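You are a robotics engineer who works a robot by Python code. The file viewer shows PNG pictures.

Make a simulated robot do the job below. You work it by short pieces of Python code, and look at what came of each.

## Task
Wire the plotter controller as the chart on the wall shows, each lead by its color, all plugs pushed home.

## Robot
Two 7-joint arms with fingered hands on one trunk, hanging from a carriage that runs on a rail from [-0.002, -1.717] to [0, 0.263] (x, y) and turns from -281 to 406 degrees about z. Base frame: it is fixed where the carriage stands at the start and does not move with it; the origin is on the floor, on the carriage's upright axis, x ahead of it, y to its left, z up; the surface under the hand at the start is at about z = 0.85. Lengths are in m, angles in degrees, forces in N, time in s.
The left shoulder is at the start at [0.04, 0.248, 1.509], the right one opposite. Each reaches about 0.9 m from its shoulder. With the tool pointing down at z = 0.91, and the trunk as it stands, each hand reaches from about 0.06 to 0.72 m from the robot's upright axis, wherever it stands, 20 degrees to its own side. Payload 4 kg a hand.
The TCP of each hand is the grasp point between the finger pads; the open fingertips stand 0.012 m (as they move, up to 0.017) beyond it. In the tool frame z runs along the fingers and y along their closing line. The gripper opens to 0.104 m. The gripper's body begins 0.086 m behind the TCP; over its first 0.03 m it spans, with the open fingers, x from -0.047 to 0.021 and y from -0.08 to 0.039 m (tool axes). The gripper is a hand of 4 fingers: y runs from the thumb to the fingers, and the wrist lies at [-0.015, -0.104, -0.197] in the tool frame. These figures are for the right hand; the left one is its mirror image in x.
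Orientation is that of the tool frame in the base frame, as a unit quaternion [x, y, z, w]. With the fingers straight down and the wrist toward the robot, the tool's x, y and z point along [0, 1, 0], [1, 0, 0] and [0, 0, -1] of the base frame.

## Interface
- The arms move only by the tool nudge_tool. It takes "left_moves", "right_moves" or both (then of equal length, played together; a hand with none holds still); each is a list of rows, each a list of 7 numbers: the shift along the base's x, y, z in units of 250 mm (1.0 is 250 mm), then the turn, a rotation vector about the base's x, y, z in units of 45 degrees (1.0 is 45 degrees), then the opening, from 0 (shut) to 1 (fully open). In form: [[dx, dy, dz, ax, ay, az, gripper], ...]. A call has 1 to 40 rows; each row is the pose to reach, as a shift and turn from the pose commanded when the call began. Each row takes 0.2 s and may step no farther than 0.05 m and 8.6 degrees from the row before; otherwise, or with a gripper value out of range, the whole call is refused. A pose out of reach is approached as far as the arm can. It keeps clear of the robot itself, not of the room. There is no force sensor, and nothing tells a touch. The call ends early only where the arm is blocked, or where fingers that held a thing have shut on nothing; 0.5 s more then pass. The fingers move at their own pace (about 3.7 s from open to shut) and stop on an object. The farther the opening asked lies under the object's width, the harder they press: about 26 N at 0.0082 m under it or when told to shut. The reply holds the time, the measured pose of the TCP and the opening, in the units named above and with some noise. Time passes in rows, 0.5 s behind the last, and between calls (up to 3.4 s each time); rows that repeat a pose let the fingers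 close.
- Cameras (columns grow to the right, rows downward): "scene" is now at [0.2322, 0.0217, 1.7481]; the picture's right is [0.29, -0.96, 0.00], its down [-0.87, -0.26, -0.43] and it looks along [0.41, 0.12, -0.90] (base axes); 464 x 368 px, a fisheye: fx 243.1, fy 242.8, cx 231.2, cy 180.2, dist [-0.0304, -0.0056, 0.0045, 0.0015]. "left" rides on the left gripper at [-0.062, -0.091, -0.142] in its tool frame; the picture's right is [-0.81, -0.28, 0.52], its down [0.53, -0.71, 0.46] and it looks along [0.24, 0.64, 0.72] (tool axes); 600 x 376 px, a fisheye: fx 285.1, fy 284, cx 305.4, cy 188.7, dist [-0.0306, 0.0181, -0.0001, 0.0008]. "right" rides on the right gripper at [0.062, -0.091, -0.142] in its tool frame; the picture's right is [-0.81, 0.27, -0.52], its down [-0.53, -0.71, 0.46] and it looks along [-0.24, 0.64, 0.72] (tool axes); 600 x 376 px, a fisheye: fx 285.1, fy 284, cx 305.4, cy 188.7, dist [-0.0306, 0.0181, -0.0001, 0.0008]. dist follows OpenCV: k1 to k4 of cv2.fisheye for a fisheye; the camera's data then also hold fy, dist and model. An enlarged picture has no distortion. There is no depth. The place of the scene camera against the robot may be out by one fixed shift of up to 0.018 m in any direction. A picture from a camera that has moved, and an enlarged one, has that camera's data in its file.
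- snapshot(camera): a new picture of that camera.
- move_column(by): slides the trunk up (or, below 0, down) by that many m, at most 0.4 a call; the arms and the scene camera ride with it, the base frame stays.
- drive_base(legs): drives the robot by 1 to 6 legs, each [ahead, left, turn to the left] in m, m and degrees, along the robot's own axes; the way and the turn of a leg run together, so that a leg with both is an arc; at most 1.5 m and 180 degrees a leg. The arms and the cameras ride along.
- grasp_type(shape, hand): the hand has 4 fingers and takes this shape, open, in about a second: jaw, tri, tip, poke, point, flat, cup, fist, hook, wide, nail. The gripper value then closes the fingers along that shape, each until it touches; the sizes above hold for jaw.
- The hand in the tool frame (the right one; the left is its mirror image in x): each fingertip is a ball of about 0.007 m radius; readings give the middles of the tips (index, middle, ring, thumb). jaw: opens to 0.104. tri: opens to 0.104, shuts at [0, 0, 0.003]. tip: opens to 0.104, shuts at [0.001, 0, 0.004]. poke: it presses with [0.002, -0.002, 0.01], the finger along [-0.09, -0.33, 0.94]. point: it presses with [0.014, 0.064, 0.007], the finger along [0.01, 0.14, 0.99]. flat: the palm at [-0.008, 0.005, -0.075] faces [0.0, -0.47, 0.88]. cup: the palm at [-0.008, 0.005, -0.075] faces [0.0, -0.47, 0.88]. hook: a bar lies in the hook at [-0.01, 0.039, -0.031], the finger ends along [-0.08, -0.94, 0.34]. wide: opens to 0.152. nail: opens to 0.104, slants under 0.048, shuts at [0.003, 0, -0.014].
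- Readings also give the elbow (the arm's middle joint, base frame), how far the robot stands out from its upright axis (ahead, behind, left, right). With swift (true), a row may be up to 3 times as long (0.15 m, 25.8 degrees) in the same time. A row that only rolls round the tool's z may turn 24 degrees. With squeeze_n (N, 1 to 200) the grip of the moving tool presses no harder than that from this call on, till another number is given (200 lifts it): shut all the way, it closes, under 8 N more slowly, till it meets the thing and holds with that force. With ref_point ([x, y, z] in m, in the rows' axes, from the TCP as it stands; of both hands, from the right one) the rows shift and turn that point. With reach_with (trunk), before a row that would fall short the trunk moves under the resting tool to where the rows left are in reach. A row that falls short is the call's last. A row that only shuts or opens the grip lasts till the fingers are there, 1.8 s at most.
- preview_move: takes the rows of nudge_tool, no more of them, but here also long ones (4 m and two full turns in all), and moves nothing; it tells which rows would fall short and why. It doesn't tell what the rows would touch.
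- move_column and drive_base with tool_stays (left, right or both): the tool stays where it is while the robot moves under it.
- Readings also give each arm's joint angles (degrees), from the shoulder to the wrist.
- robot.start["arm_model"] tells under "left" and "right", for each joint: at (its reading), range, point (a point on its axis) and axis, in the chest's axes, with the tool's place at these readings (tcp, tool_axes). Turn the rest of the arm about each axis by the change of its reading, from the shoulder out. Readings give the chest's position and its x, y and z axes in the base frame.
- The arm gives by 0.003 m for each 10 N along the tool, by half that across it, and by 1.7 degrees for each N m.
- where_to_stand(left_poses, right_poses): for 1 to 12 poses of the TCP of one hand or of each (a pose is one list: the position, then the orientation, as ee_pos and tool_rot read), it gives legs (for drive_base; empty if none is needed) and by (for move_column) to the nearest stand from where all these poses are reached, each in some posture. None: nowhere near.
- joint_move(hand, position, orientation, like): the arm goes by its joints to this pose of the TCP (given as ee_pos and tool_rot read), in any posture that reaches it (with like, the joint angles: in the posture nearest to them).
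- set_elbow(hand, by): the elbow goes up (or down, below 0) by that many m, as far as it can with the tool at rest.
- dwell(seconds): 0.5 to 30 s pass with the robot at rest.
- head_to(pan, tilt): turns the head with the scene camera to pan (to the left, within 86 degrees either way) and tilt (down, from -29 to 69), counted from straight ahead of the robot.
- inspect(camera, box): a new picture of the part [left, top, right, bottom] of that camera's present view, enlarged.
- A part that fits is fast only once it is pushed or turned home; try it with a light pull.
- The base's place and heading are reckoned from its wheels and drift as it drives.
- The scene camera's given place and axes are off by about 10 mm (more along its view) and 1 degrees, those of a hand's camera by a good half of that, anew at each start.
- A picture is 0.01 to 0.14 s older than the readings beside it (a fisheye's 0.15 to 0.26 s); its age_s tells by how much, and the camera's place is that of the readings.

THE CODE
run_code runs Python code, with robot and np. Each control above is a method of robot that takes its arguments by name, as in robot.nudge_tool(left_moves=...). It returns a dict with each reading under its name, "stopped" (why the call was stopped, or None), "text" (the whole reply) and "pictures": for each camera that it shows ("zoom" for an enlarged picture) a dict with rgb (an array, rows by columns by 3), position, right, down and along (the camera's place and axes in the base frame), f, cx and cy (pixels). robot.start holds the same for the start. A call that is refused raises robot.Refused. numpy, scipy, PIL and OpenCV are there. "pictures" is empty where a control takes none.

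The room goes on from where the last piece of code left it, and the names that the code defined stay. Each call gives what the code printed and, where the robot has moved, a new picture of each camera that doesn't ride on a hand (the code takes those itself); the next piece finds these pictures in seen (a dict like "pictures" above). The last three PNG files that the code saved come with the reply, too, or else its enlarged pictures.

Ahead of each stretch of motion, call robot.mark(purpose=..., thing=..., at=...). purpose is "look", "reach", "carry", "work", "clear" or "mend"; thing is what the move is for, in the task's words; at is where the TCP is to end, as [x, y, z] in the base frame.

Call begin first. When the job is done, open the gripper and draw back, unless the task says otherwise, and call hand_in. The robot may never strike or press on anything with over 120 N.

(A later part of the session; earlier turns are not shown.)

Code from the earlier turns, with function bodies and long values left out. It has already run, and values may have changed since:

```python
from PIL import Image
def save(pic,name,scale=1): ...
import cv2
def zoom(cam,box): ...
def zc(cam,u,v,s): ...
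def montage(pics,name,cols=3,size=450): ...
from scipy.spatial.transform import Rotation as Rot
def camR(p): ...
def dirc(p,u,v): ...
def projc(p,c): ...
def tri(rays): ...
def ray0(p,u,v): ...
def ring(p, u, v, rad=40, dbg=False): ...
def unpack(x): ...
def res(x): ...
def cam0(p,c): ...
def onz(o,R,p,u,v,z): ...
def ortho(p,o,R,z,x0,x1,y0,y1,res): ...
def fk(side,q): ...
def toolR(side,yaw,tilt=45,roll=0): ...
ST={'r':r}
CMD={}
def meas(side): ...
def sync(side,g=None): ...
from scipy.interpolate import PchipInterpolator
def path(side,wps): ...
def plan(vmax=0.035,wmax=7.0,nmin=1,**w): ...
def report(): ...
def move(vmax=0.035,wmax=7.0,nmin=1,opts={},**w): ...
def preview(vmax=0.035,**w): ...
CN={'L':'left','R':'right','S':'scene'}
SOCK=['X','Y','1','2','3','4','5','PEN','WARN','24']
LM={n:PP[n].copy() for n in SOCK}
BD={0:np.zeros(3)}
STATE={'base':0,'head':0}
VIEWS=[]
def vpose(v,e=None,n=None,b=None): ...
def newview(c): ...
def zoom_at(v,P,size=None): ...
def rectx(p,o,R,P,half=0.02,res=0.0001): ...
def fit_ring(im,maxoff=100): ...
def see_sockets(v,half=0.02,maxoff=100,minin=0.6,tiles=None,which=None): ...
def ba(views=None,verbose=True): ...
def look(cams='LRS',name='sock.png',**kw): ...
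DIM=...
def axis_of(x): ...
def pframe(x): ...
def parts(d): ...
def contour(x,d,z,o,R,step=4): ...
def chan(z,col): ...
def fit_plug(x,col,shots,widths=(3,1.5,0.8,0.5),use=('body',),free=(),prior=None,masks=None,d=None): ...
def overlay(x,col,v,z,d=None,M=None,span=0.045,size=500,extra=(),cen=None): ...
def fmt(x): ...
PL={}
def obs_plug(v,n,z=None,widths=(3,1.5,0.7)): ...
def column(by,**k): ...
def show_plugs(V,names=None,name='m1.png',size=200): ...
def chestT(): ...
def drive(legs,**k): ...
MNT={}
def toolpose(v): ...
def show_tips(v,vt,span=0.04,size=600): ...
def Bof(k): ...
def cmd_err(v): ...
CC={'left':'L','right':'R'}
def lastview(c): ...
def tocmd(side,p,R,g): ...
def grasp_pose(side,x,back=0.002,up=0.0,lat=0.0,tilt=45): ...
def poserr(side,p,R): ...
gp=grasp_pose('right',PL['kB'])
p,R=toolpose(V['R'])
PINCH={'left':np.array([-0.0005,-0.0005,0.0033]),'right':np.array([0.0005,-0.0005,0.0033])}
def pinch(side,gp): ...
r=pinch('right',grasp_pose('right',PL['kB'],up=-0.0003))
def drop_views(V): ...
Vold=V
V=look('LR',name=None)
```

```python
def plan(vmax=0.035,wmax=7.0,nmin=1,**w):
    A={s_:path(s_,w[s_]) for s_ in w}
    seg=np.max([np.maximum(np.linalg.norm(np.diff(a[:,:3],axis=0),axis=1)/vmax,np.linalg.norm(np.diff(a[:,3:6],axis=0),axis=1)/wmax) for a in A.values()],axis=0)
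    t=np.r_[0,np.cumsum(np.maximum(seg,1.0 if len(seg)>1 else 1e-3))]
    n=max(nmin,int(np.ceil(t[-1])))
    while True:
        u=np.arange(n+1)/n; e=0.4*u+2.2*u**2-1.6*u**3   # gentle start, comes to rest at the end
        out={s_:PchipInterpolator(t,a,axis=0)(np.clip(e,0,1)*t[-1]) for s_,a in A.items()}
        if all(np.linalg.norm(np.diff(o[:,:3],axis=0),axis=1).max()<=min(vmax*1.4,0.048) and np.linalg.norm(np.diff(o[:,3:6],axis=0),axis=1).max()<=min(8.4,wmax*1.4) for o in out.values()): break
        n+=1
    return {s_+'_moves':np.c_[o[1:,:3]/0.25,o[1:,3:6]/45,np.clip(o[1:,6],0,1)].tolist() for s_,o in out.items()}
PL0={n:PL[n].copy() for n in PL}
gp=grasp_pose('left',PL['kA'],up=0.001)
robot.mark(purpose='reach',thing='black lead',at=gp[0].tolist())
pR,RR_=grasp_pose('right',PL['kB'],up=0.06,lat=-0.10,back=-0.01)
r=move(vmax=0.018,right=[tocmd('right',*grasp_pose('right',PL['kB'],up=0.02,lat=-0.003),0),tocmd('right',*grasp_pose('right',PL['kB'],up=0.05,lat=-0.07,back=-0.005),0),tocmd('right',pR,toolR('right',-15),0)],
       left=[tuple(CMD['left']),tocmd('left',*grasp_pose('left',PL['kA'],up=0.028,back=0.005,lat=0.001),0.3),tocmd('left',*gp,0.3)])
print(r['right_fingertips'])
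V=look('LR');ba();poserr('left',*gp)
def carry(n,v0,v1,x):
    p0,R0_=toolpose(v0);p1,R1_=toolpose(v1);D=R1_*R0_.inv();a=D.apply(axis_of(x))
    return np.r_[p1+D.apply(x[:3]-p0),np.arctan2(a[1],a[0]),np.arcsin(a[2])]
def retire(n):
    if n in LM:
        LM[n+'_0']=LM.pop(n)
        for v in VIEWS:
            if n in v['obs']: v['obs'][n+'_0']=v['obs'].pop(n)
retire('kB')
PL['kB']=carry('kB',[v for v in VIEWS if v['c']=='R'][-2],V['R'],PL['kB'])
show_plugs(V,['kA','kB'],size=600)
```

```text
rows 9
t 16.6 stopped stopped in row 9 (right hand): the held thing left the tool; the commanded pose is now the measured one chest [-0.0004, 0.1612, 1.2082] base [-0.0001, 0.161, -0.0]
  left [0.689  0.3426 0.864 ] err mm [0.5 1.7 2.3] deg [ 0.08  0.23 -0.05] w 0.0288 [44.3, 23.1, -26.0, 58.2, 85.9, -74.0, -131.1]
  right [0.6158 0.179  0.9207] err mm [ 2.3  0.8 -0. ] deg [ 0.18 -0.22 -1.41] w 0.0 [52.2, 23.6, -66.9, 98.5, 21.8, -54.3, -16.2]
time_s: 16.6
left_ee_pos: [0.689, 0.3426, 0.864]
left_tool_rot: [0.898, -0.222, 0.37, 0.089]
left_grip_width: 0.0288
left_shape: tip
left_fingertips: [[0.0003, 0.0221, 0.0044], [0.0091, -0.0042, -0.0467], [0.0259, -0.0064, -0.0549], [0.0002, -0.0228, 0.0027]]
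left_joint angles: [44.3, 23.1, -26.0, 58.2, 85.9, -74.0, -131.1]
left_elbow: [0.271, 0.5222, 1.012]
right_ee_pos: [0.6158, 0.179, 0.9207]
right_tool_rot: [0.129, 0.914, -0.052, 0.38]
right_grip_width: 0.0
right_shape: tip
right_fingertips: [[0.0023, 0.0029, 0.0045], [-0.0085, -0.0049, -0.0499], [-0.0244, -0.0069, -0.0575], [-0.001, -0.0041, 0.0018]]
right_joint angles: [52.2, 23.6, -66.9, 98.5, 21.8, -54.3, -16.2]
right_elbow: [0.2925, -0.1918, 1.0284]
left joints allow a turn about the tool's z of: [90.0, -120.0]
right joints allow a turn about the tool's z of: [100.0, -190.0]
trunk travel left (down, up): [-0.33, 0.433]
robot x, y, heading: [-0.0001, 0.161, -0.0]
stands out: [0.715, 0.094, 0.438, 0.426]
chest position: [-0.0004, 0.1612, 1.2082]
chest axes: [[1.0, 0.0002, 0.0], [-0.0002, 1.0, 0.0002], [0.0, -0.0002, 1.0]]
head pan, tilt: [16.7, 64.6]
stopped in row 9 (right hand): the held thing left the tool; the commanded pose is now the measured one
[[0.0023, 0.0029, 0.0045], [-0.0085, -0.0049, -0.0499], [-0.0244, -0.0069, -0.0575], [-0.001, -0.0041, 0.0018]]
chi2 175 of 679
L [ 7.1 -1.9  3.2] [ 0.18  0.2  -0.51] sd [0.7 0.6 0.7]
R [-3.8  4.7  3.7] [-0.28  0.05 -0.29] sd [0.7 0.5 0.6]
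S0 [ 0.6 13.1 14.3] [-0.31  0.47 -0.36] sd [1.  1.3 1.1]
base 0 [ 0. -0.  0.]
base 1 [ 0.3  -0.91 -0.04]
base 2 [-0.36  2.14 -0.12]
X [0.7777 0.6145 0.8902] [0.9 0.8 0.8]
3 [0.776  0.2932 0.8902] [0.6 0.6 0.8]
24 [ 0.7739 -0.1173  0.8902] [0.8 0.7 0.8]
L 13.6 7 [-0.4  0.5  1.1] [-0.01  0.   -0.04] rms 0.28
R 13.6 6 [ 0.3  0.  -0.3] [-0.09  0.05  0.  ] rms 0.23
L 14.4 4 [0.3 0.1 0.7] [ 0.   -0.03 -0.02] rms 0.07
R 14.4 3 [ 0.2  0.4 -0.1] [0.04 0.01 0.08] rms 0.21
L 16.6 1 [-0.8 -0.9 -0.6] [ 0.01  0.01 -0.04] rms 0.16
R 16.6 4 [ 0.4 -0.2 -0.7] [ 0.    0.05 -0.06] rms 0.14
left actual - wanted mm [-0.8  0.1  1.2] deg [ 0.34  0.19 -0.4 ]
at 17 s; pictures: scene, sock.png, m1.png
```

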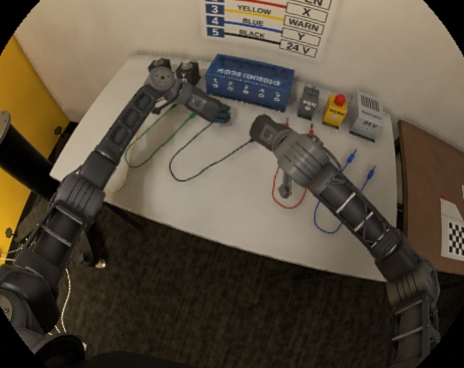

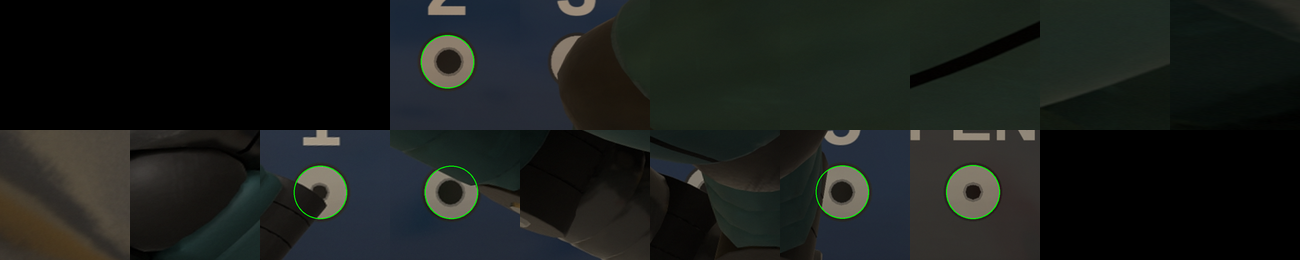

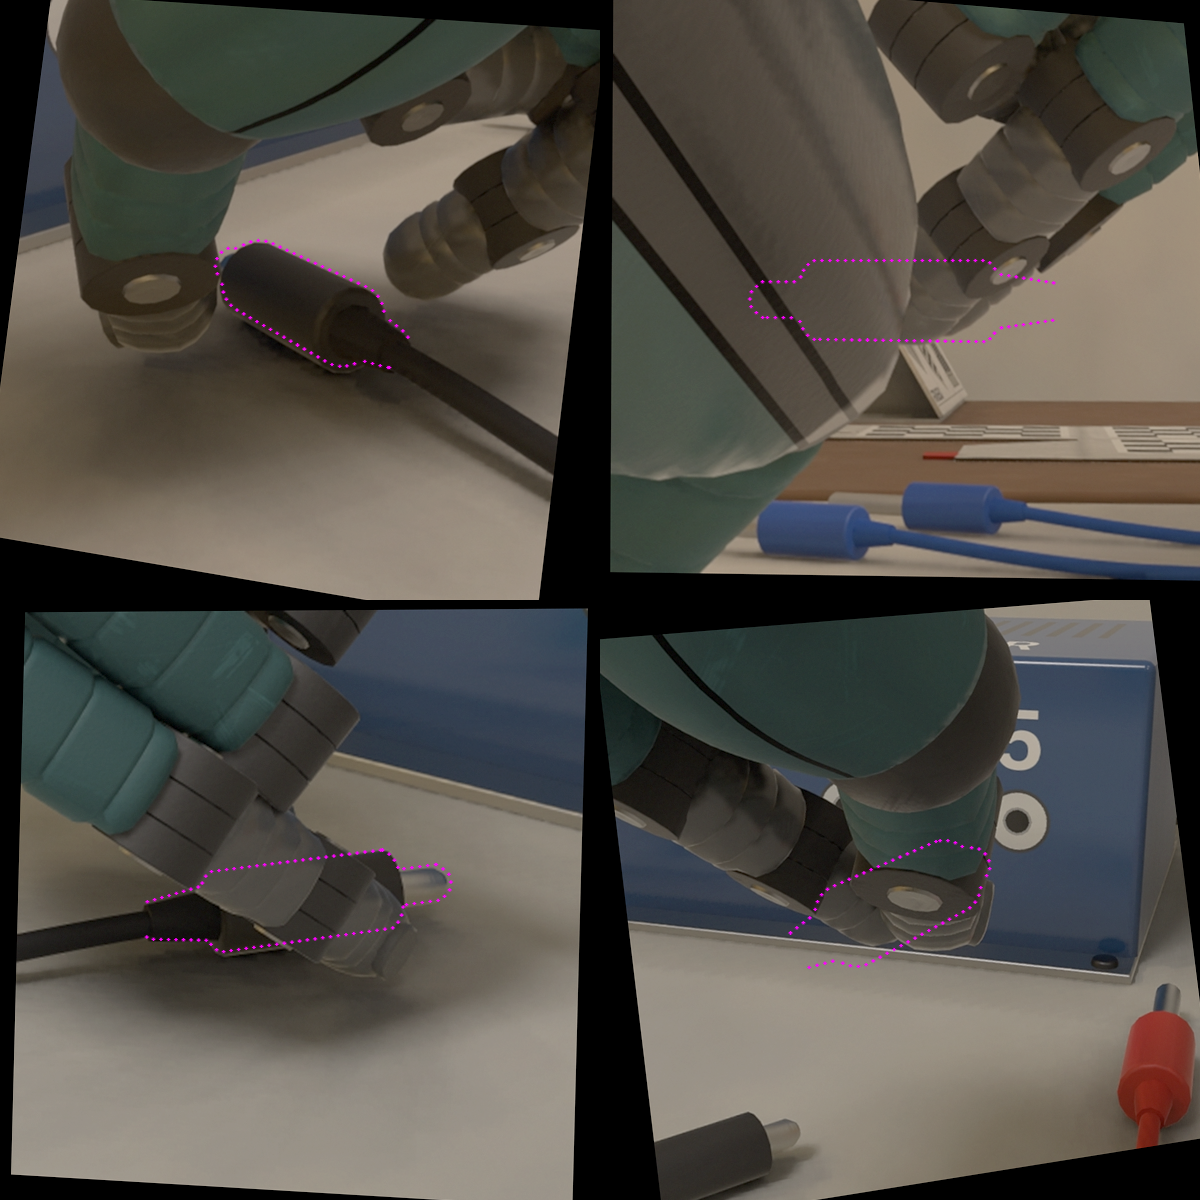

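```python
def resync(side,g=None):
    v=lastview(CC[side]);t,Rm=MNT[v['c']];Rt=Rot.from_matrix(v['R'])*Rm.inv();p=v['o']-Rt.apply(t)
    pm,Rmz=meas(side)
    CMD[side]=[(p+pm)/2,Rot.from_quat([Rt.as_quat(),Rmz.as_quat()]).mean(),CMD[side][2] if g is None else g];v['cmd']=list(CMD[side])
resync('left');resync('right')
VS=look('S',name=None);V['S']=VS['S'];ba(verbose=False)
def topview(v,name='top.png',x0=0.3,x1=0.85,y0=-0.3,y1=0.8,res=0.0007):
    o,R=vpose(v);uv=projc(v['full'],(np.array([[a,b,0.852] for a in(x0,x1) for b in (y0,y1)])-o)@R)
    H,W=v['full']['rgb'].shape[:2];lo=np.maximum(uv.min(0),0);hi=np.minimum(uv.max(0),[W,H])
    out=None
    n=int(np.ceil((hi[0]-lo[0])/90));m=int(np.ceil((hi[1]-lo[1])/90))
    for i in range(n):
        for j in range(m):
            a=lo+(hi-lo)*[i/n,j/m];b=lo+(hi-lo)*[(i+1)/n,(j+1)/m]
            z=zoom('scene',[max(0,a[0]-3),max(0,a[1]-3),min(W,b[0]+3),min(H,b[1]+3)])
            im=ortho(z,o,R,0.854,x0,x1,y0,y1,res);mk=cv2.erode((im.sum(2)>0).astype(np.uint8),np.ones((7,7)))>0
            if out is None: out=np.zeros_like(im)
            out[mk]=im[mk]
    for y in np.arange(np.ceil(y0*10)/10,y1,0.1): cv2.putText(out,'|%.1f'%y,(int((y1-y)/res)-2,14),0,0.5,(255,255,255),1)
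    for x in np.arange(np.ceil(x0*10)/10,x1,0.1): cv2.putText(out,'_%.1f'%x,(0,int((x1-x)/res)),0,0.5,(255,255,255),1)
    Image.fromarray(out).save(name)
topview(V['S'])
PL['kB']=np.r_[0.63,0.2,0.8566,np.radians(-35),0]
show_plugs(V,['kA','kB','rA','gB'],size=450)
```

```text
at 17 s; pictures: top.png, m1.png
```

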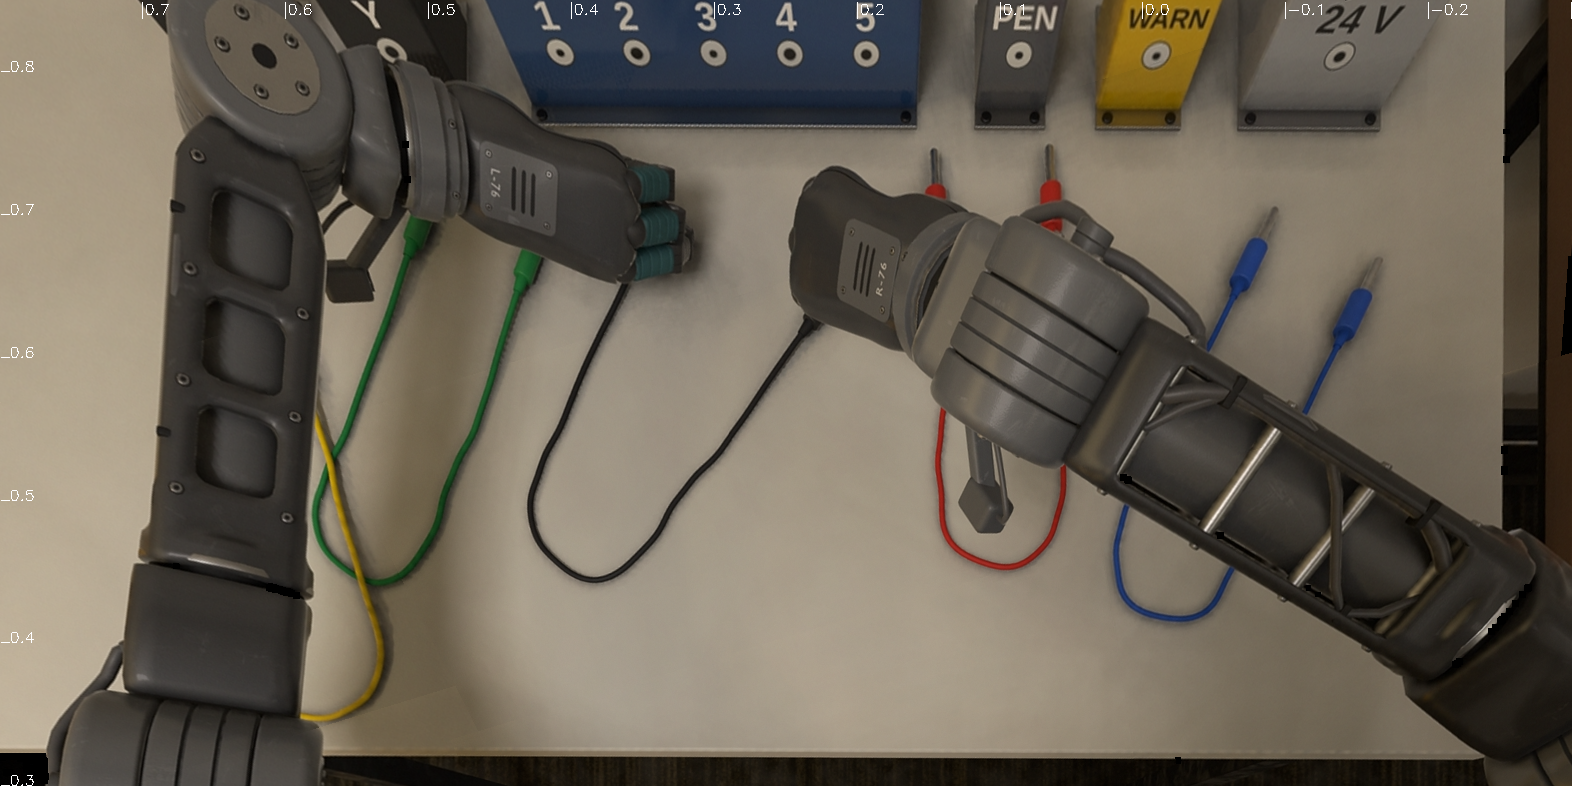

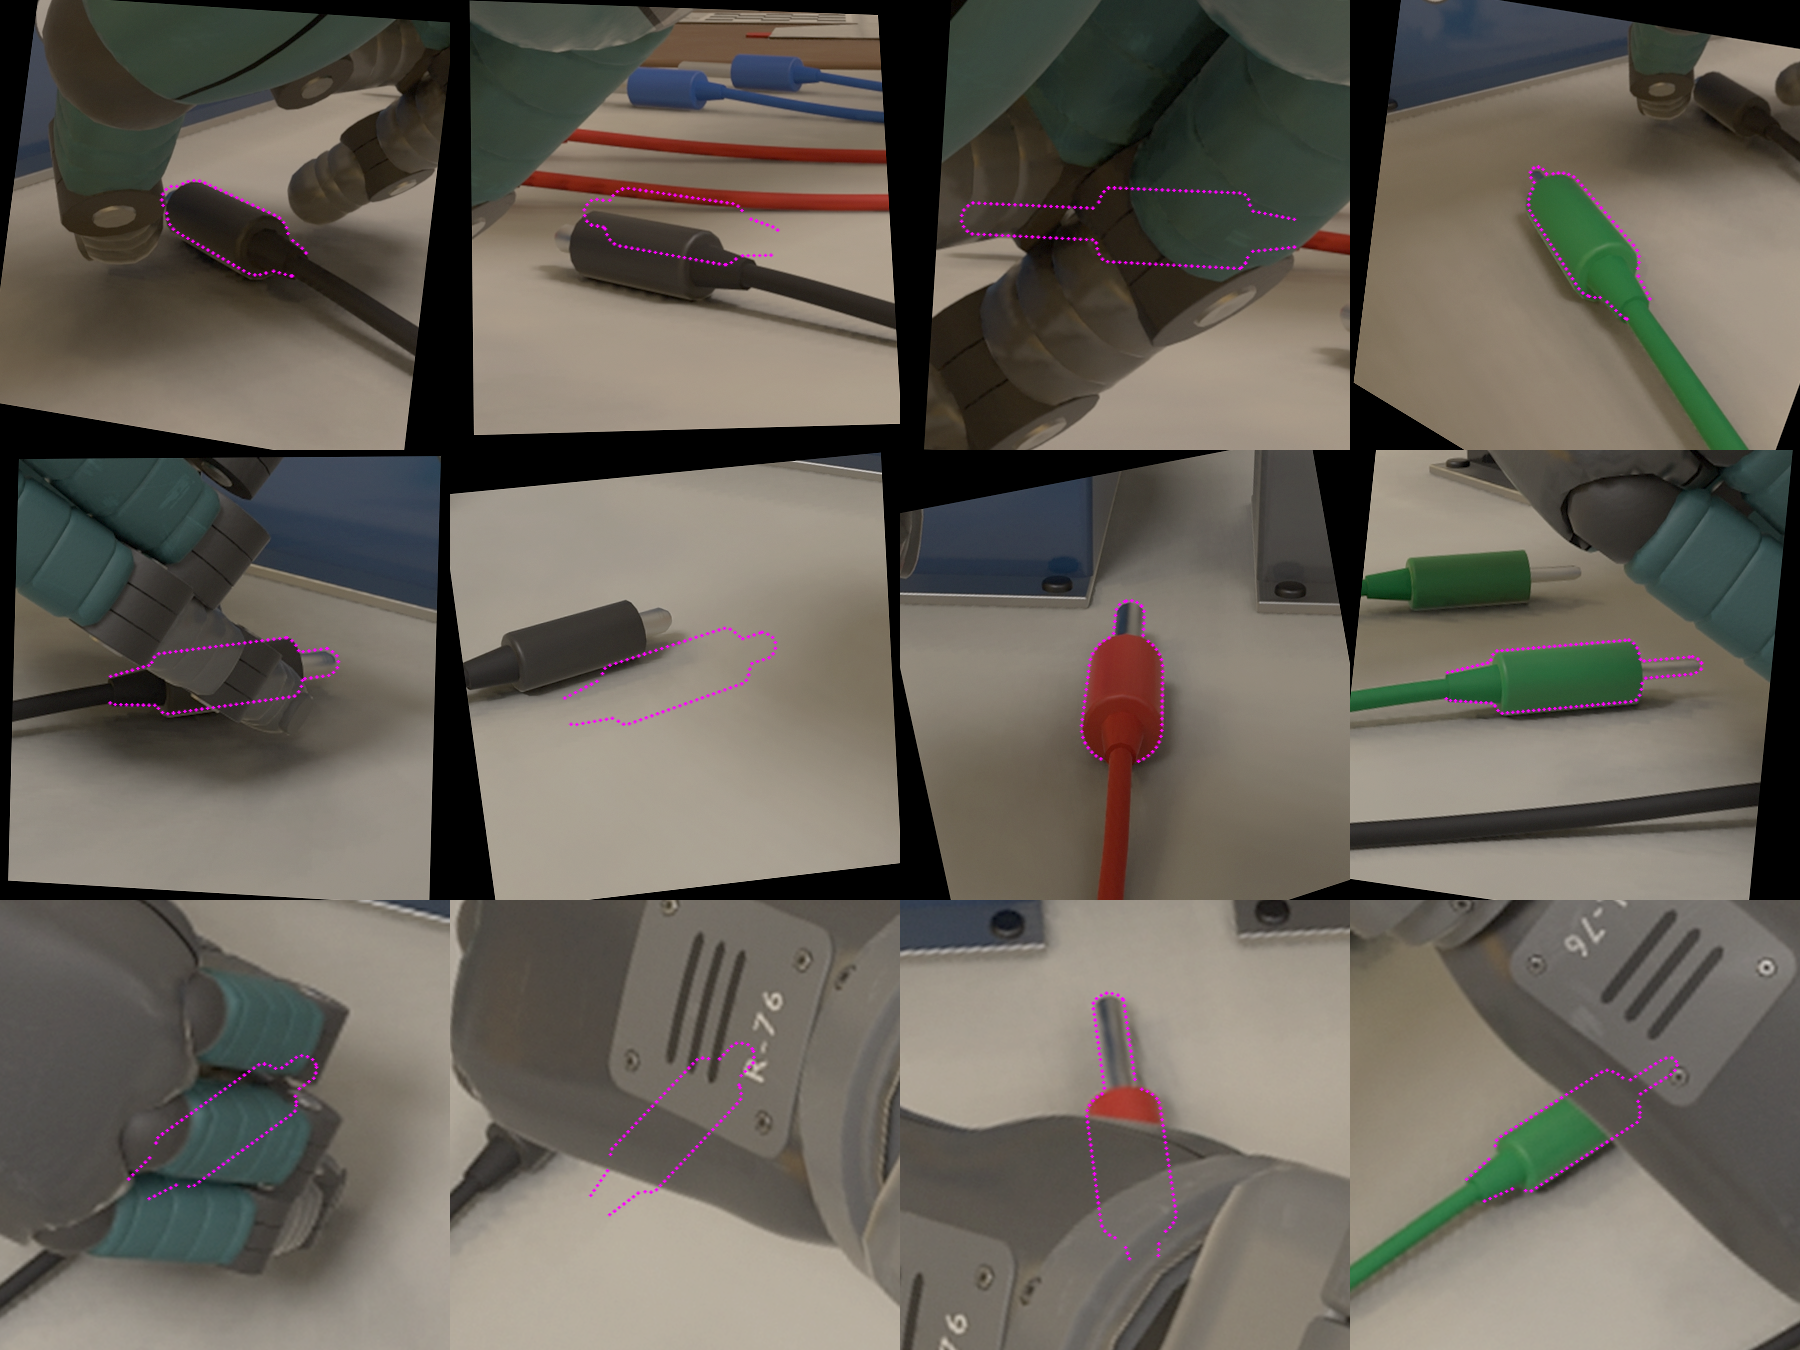

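```python
flat=lambda y:np.r_[(y[2]-0.8566)/0.0003,y[4]/0.005]
x,d,M=fit_plug(np.r_[0.634,0.223,0.8566,np.radians(-37),0],'k',[(V[c],V[c]['z']['kB']) for c in 'LR'],widths=(5,3,1.5,0.7),prior=flat,use=('body','sr'))
PL['kB']=x;print(fmt(x))
obs_plug(V['L'],'gB');obs_plug(V['R'],'gB');obs_plug(V['R'],'rA');obs_plug(V['L'],'kA',widths=(1,0.5));ba(verbose=False)
gp=grasp_pose('left',PL['kA'],up=-0.0015,back=0.001);poserr('left',*gp)
robot.mark(purpose='reach',thing='black lead',at=gp[0].tolist())
tl=tocmd('left',*gp,0.24);tr=tocmd('right',*grasp_pose('right',PL['kB'],up=0.03,back=0.005),0.28)
rows=plan(vmax=0.018,left=[tl],right=[tr])
rows['left_moves'].append(rows['left_moves'][-1][:6]+[0.0]);rows['right_moves'].append(rows['right_moves'][-1])
r=robot.nudge_tool(**rows,squeeze_n=8);ST['r']=r;CMD['left']=[tl[0],tl[1],0.0];CMD['right']=list(tr);report();print(r['left_fingertips'])
retire('kA')
V=look('LR',name=None);ba(verbose=False);poserr('left',*gp)
show_plugs(V,['kA','kB'],size=600)
montage([show_tips(V[a],V[b],span=0.03) for a,b in ('LL','RL')],'m2.png',2,700)
```

```text
[0.6329 0.2256 0.8562] yaw -36.9 pitch 0.4
left actual - wanted mm [-1.4  0.2  3.8] deg [ 0.36  0.26 -0.26]
t 18.5 stopped None chest [-0.0003, 0.161, 1.2082] base [-0.0001, 0.1609, -0.0]
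  left [0.6905 0.3424 0.8603] err mm [ 0.9 -0.1  0.5] deg [-0.19  0.11 -0.22] w 0.0162 [44.4, 22.7, -25.7, 57.1, 86.3, -73.8, -132.2]
  right [0.6252 0.2303 0.8904] err mm [-1.4  1.  -0.6] deg [-0.24  0.18  0.24] w 0.0264 [49.9, 5.2, -67.7, 82.8, 0.4, -68.2, 2.4]
[[-0.0005, 0.0126, 0.0033], [0.0083, -0.0044, -0.0564], [0.0245, -0.0053, -0.0635], [-0.0009, -0.0112, 0.0018]]
left actual - wanted mm [ 2.5 -0.2  0.4] deg [-0.21 -0.09 -0.35]
at 19 s; pictures: scene, m1.png, m2.png
```

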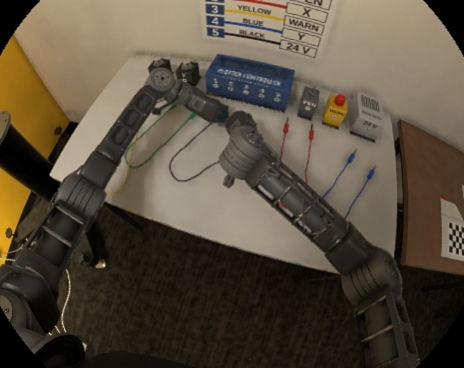

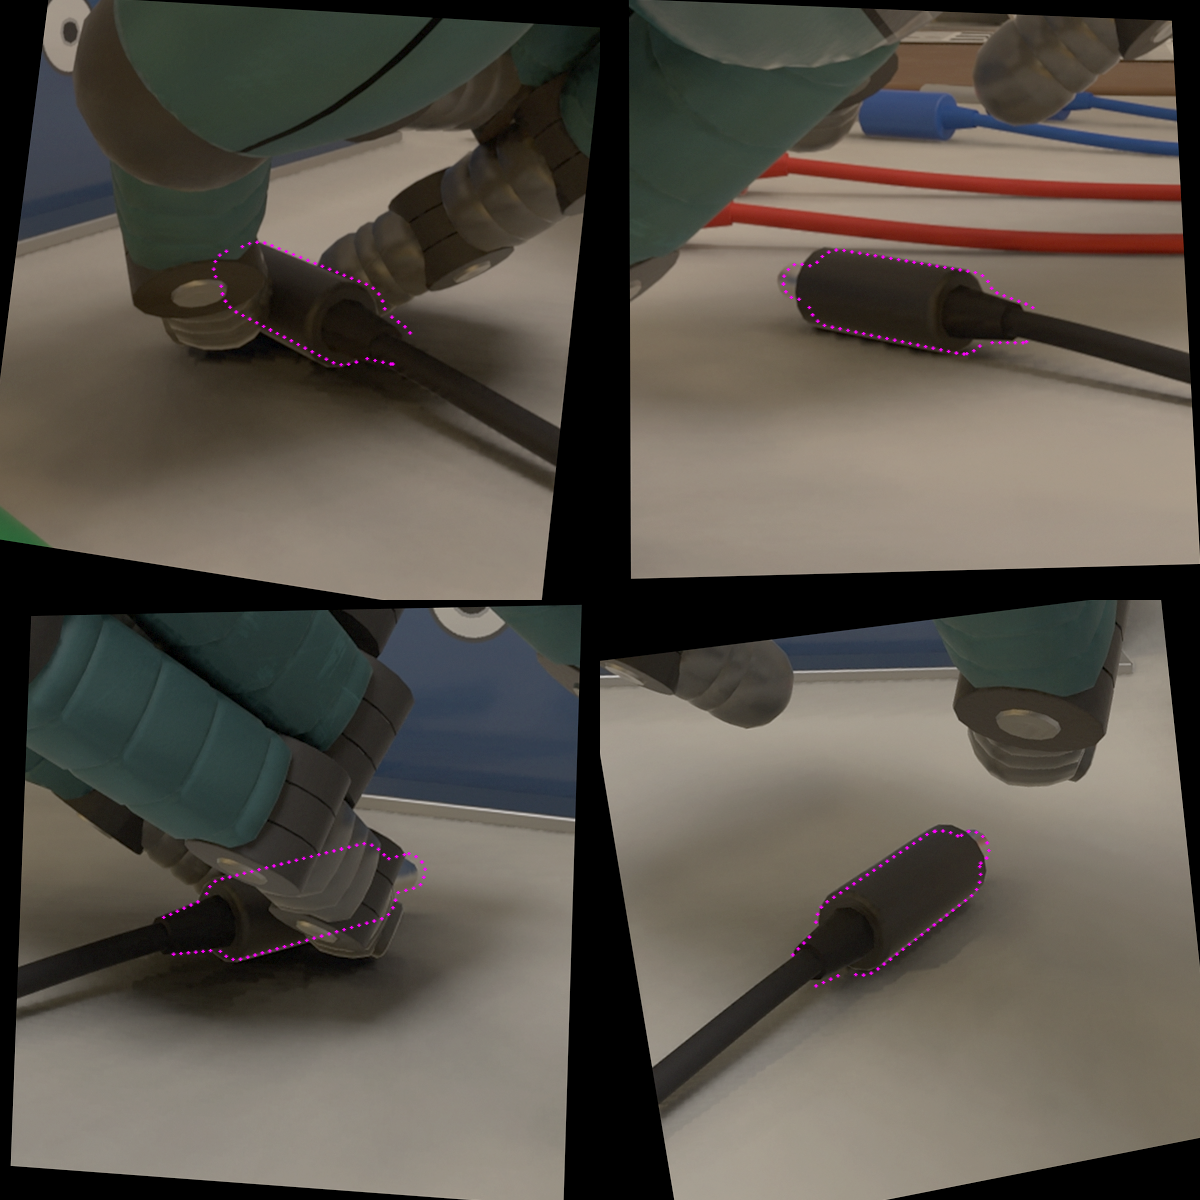

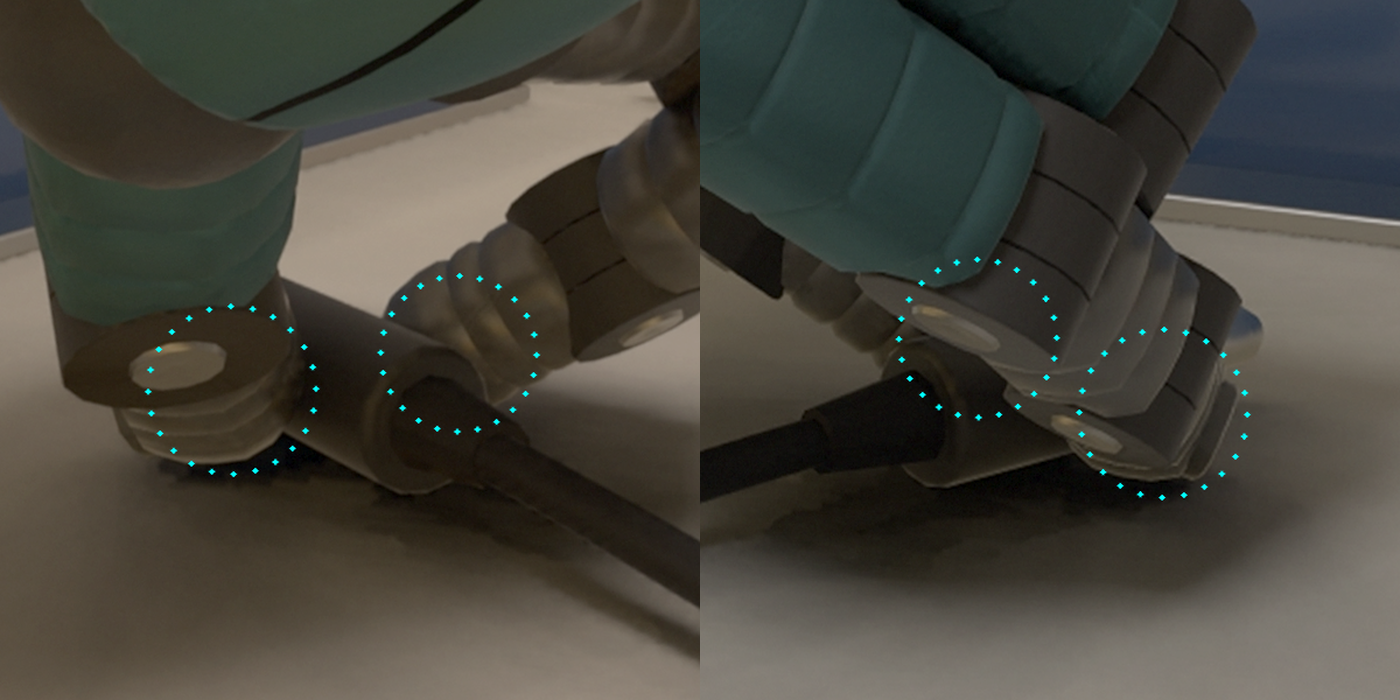

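```python
HB={}
for c in 'LR':
    v=V[c];o,R=vpose(v);p,Rt=toolpose(v);u,w=projc(v['full'],(p+Rt.apply([0.005*(1 if c=='R' else -1),0,0])-o)@R);HB[c]=[round(u-55),round(w-55),round(u+55),round(w+55)]
HS={'L':[],'R':[]}
def handshot(c): z=zoom(CN[c],HB[c]);HS[c].append(z);return z
handshot('L')
x,d,M=fit_plug(PL['kB'],'k',[(V[c],V[c]['z']['kB']) for c in 'LR'],widths=(3,1.5,0.7),prior=flat);PL['kB']=x;print(fmt(x))
gp=grasp_pose('right',PL['kB'],up=-0.001,back=0.001)
robot.mark(purpose='mend',thing='black lead',at=gp[0].tolist())
vL0=V['L']
r=move(vmax=0.008,left=[(CMD['left'][0]+[0,0,0.03],CMD['left'][1],0)],right=[tocmd('right',*gp,0.25)])
print(r['left_fingertips'])
V=look('LR',name=None);ba(verbose=False);poserr('right',*gp)
PL['kA']=carry('kA',vL0,V['L'],PL['kA'])
show_plugs(V,['kA','kB'],size=600)
handshot('L');montage(HS['L'][-2:],'m2.png',2,600)
```

```text
[0.6347 0.2247 0.8565] yaw -37.1 pitch 0.3
rows 5
t 20.0 stopped None chest [-0.0003, 0.1609, 1.2082] base [-0.0001, 0.1609, -0.0]
  left [0.6892 0.342  0.8897] err mm [-0.4 -0.5 -0.1] deg [-0.19  0.11 -0.22] w 0.0141 [45.2, 23.9, -25.4, 60.8, 86.0, -75.4, -128.3]
  right [0.6337 0.2268 0.8611] err mm [1.4 1.1 1.9] deg [-0.03  0.09  0.01] w 0.0245 [48.2, 4.6, -68.2, 78.7, -2.0, -64.3, 4.5]
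[[-0.0005, 0.0126, 0.0033], [0.0082, -0.0037, -0.0548], [0.0245, -0.0053, -0.0635], [-0.0002, -0.012, 0.0015]]
right actual - wanted mm [0.6 1.9 1.8] deg [ 0.31 -0.07 -0.22]
at 20 s; pictures: scene, m1.png, m2.png
```

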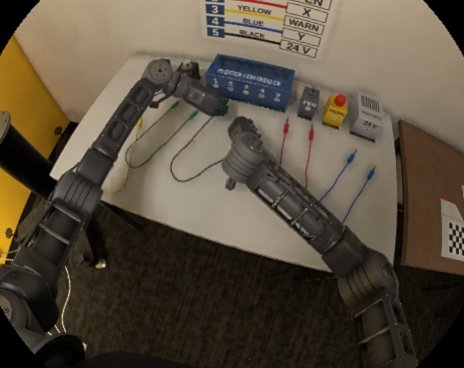

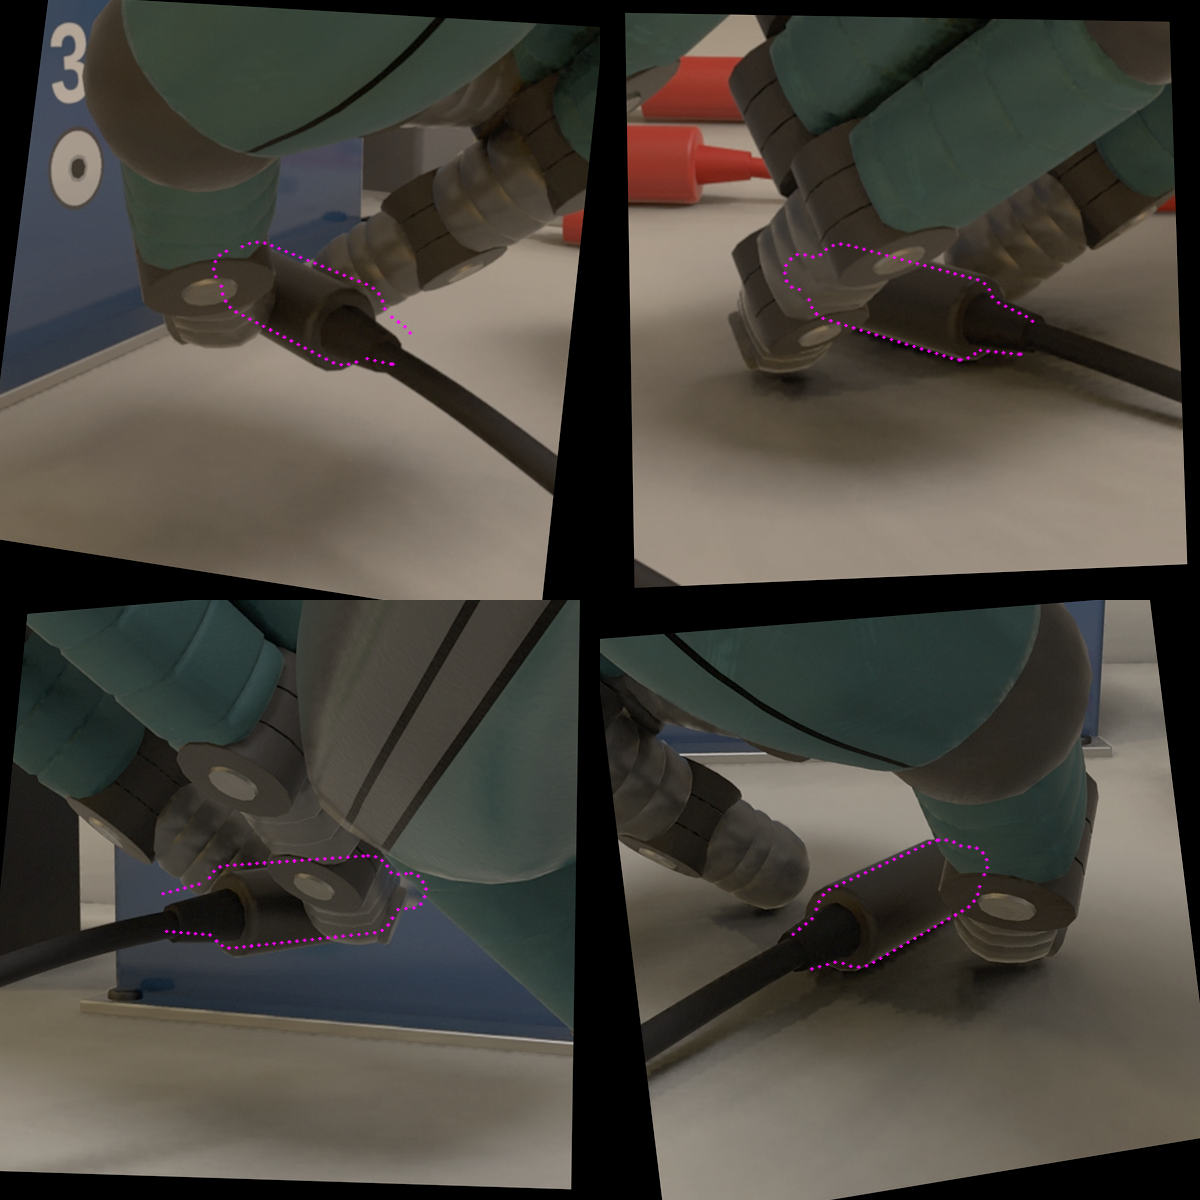

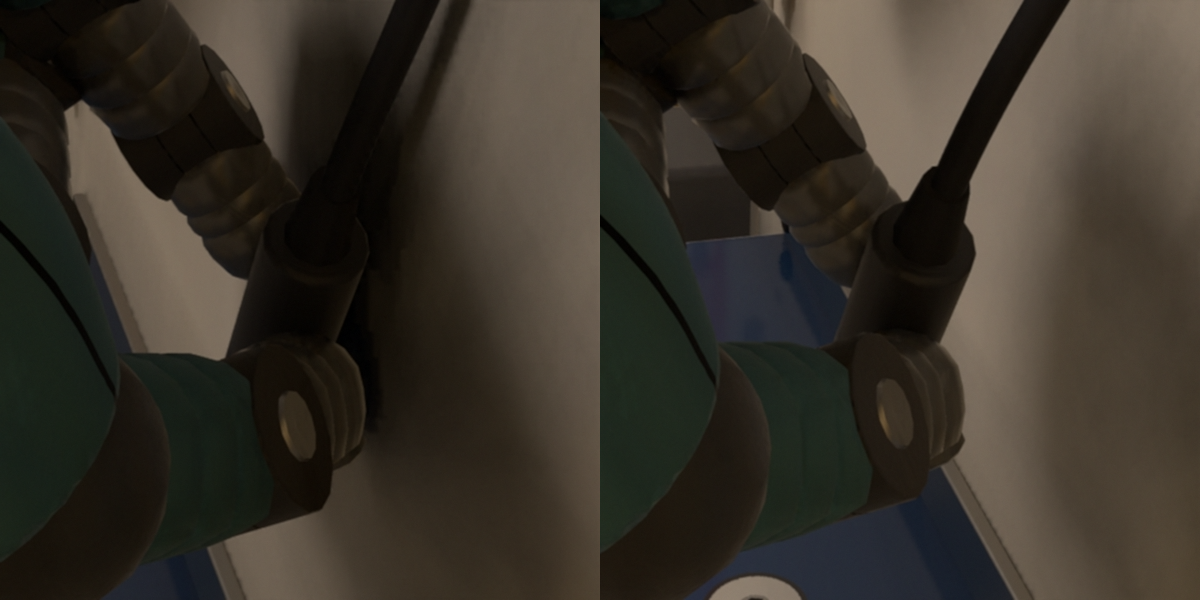

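```python
def pinch(side,gp,sq=8,g=None):
    t=tocmd(side,*gp,g or CMD[side][2]-0.04)
    rows=plan(nmin=2,**{side:[t]});k=side+'_moves';rows[k].append(rows[k][-1][:6]+[0.0])
    r=robot.nudge_tool(**rows,squeeze_n=sq);ST['r']=r;CMD[side]=[t[0],t[1],0.0];report();print(r[side+'_fingertips']);return r
gp=grasp_pose('right',PL['kB'],up=-0.0022,back=0.001)
r=pinch('right',gp)
V=look('LR',name=None);ba(verbose=False);poserr('right',*gp)
show_plugs(V,['kA','kB'],size=600)
handshot('L');handshot('R');montage(HS['L'][-2:]+HS['R'][-1:],'m2.png',3,600)
```

```text
t 21.6 stopped None chest [-0.0, 0.161, 1.2086] base [-0.0001, 0.1609, -0.0]
  left [0.6914 0.3427 0.8905] err mm [1.8 0.2 0.7] deg [-0.19  0.11 -0.22] w 0.0141 [45.2, 23.9, -25.4, 60.8, 86.0, -75.4, -128.3]
  right [0.6334 0.2257 0.8607] err mm [1.7 2.  4.5] deg [ 0.53 -0.28  0.18] w 0.0184 [47.9, 5.2, -68.3, 79.2, -2.3, -63.7, 4.6]
[[0.001, 0.0132, 0.0027], [-0.0082, -0.004, -0.0581], [-0.0246, -0.0063, -0.065], [-0.0003, -0.0111, 0.0007]]
right actual - wanted mm [ 1.6 -0.4  2.1] deg [ 0.5  -0.38  0.17]
at 22 s; pictures: scene, m1.png, m2.png
```

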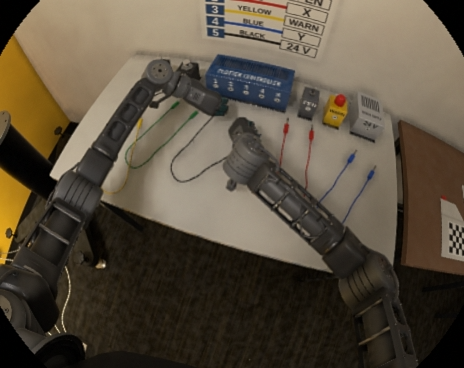

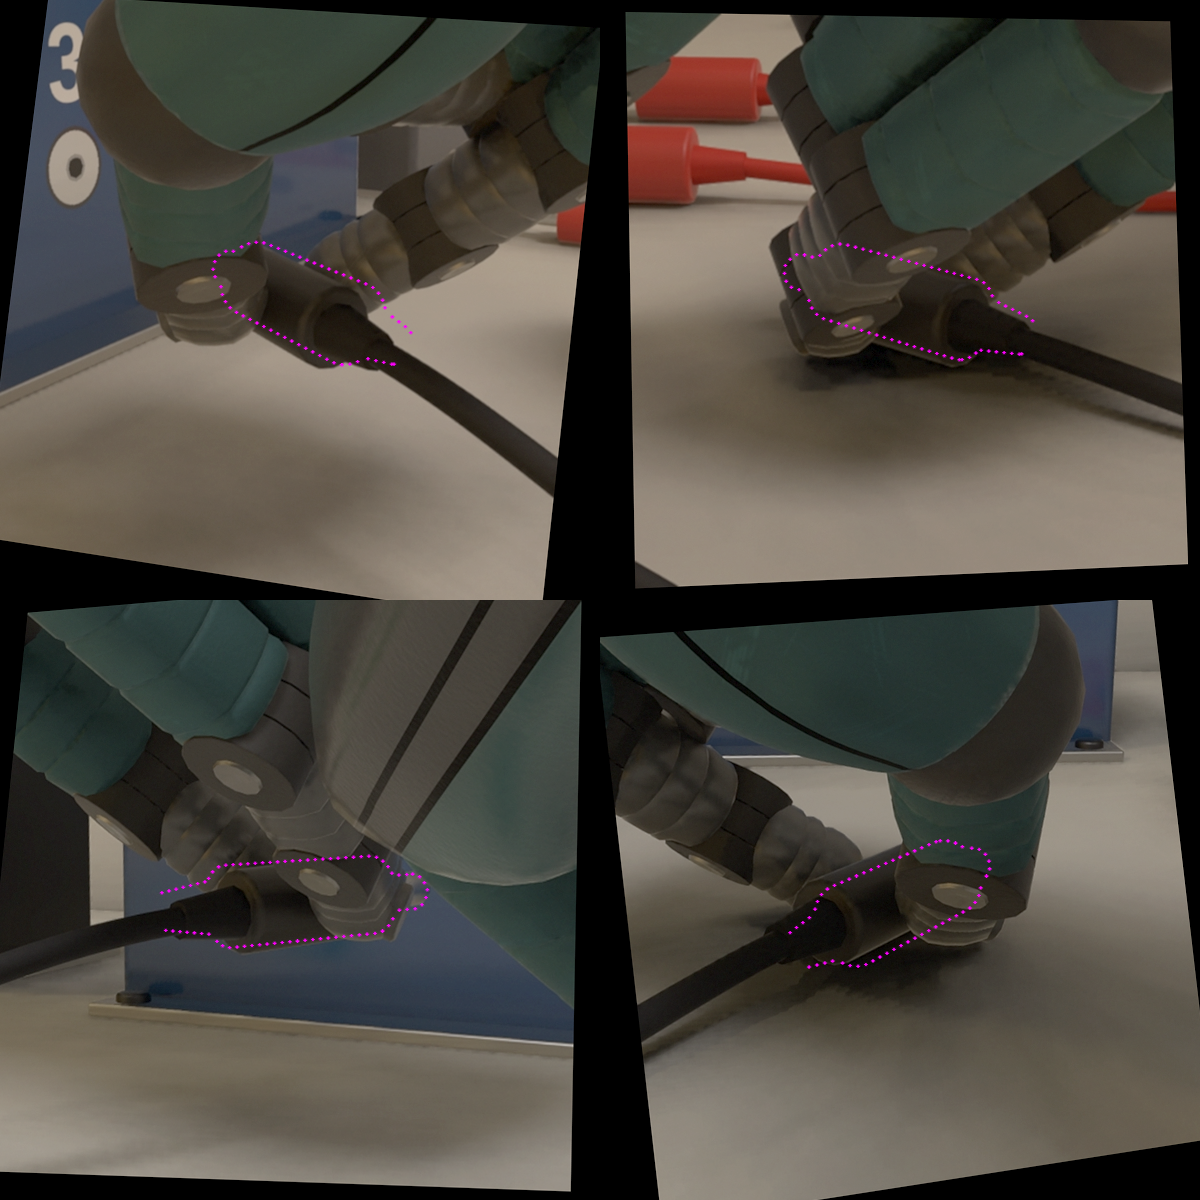

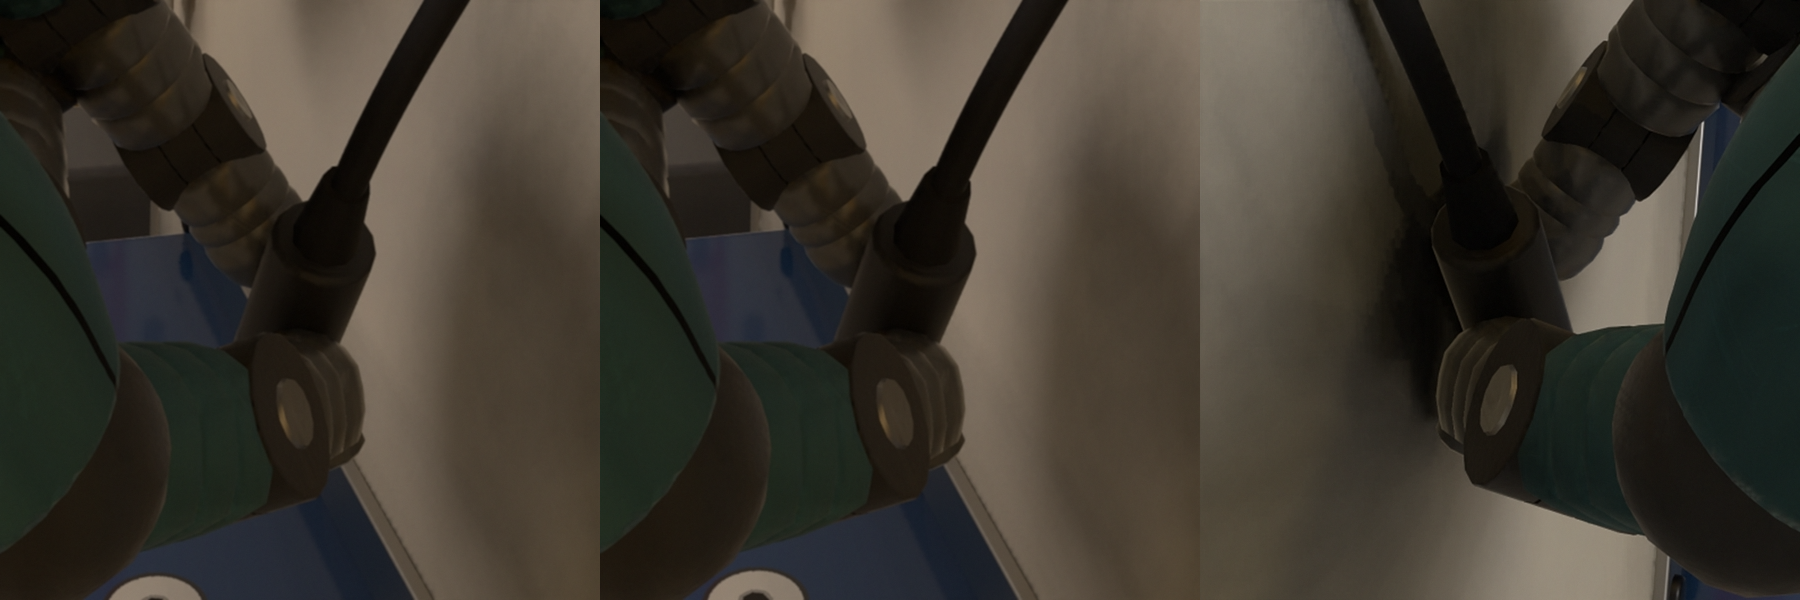

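```python
def face_yaw():
    A=np.array([LM[n] for n in SOCK]);k=np.polyfit(A[:,1],A[:,0],1);return -np.arctan(k[0]),np.round((A[:,0]-np.polyval(k,A[:,1]))*1e3,2)
FY=face_yaw()[0];print(np.degrees(FY),face_yaw()[1]);NX=np.array([np.cos(FY),np.sin(FY),0])
def pre_pose(side,sock,col,gap,back=0.001):
    R=toolR(side,np.degrees(FY));d=DIM[col]
    return LM[sock]-NX*(gap+d['pL']+d['L']/2+back)-R.apply(PINCH[side])+[0,0,0.0005],R
pl=pre_pose('left','5','k',0.010);pr=pre_pose('right','24','k',0.010)
robot.mark(purpose='carry',thing='black lead',at=pr[0].tolist())
def W(side,p,yaw,g=0): return tocmd(side,np.array(p,float),toolR(side,yaw),g)
wl=[W('left',(0.685,0.343,0.91),-27),W('left',(0.64,0.34,1.0),-20),W('left',(0.60,0.26,1.07),-8),W('left',(0.61,0.178,1.05),0),W('left',(0.69,0.185,0.95),0),tocmd('left',*pl,0)]
wr=[W('right',(0.632,0.224,0.88),-37),W('right',(0.60,0.16,0.985),-27),W('right',(0.59,0.0,1.07),-12),W('right',(0.61,-0.132,1.05),0),W('right',(0.69,-0.125,0.95),0),tocmd('right',*pr,0)]
preview(left=wl,right=wr)
V_=V
r=move(vmax=0.03,left=wl,right=wr)
print(r['left_fingertips'],r['right_fingertips'])
V=look('LRS');ba()
PL['kA']=carry('kA',V_['L'],V['L'],PL['kA']);PL['kB']=carry('kB',V_['R'],V['R'],PL['kB'])
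show_plugs(V,['kA','kB'],size=600)
handshot('L');handshot('R');montage(HS['L'][-2:]+HS['R'][-2:],'m2.png',4,450)
```

```text
-0.28528060969525904 [ 0.04 -0.   -0.02 -0.06 -0.01 -0.    0.02  0.01  0.05 -0.03]
every row is in reach
left fingertips at the last pose, as now bent (base frame): [[0.739, 0.179, 0.892], [0.705, 0.194, 0.939], [0.711, 0.196, 0.957], [0.739, 0.203, 0.893]]
right fingertips at the last pose, as now bent (base frame): [[0.736, -0.106, 0.887], [0.7, -0.122, 0.937], [0.707, -0.124, 0.954], [0.735, -0.13, 0.889]]
rows 29
t 27.9 stopped None chest [0.0002, 0.1611, 1.2088] base [-0.0001, 0.1609, -0.0]
  left [0.7381 0.1898 0.8941] err mm [ 0.6 -2.4 -0.5] deg [-0.05 -0.25  0.15] w 0.0116 [48.2, 11.5, -40.7, 65.1, 55.5, -46.1, -82.0]
  right [ 0.7355 -0.1201  0.8898] err mm [ 0.7 -1.2  0.1] deg [-0.01 -0.12 -0.22] w 0.0118 [48.7, 38.0, -42.1, 64.2, 91.3, -48.6, -107.4]
[[-0.0008, 0.0127, 0.0044], [0.0086, -0.0042, -0.0545], [0.0253, -0.0046, -0.0617], [0.0001, -0.0113, 0.003]] [[0.0013, 0.0119, 0.0044], [-0.0093, -0.0034, -0.0555], [-0.0252, -0.0052, -0.0623], [0.0006, -0.0109, 0.0028]]
chi2 214 of 844
L [ 6.9 -2.   3.5] [ 0.25  0.21 -0.49] sd [0.7 0.5 0.6]
R [-3.7  4.5  3.5] [-0.32  0.06 -0.26] sd [0.7 0.5 0.6]
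S0 [ 0.4 13.2 14.9] [-0.31  0.48 -0.31] sd [0.9 1.2 1.1]
base 0 [-0.  0.  0.]
base 1 [ 0.4  -0.94 -0.05]
base 2 [ 0.37  1.08 -0.03]
X [0.7779 0.6139 0.8905] [0.7 0.6 0.8]
3 [0.7758 0.2929 0.8906] [0.5 0.5 0.7]
24 [ 0.7732 -0.1172  0.8905] [0.6 0.5 0.8]
R 20.0 2 [-0.3  0.9 -0.1] [-0.03  0.    0.14] rms 0.09
L 21.6 2 [-0.3  0.3 -0.5] [-0.01  0.02 -0.03] rms 0.29
R 21.6 2 [ 0.2  0.2 -0.3] [0.01 0.02 0.01] rms 0.04
L 27.9 3 [ 0.2  0.2 -0.1] [-0.1   0.    0.08] rms 0.11
R 27.9 4 [ 0.2 -0.2  0.3] [ 0.03 -0.01  0.07] rms 0.15
S 27.9 4 [ 0.2  0.2 -0.2] [ 0.02 -0.    0.01] rms 0.13
at 28 s; pictures: scene, sock.png, m1.png, m2.png
```

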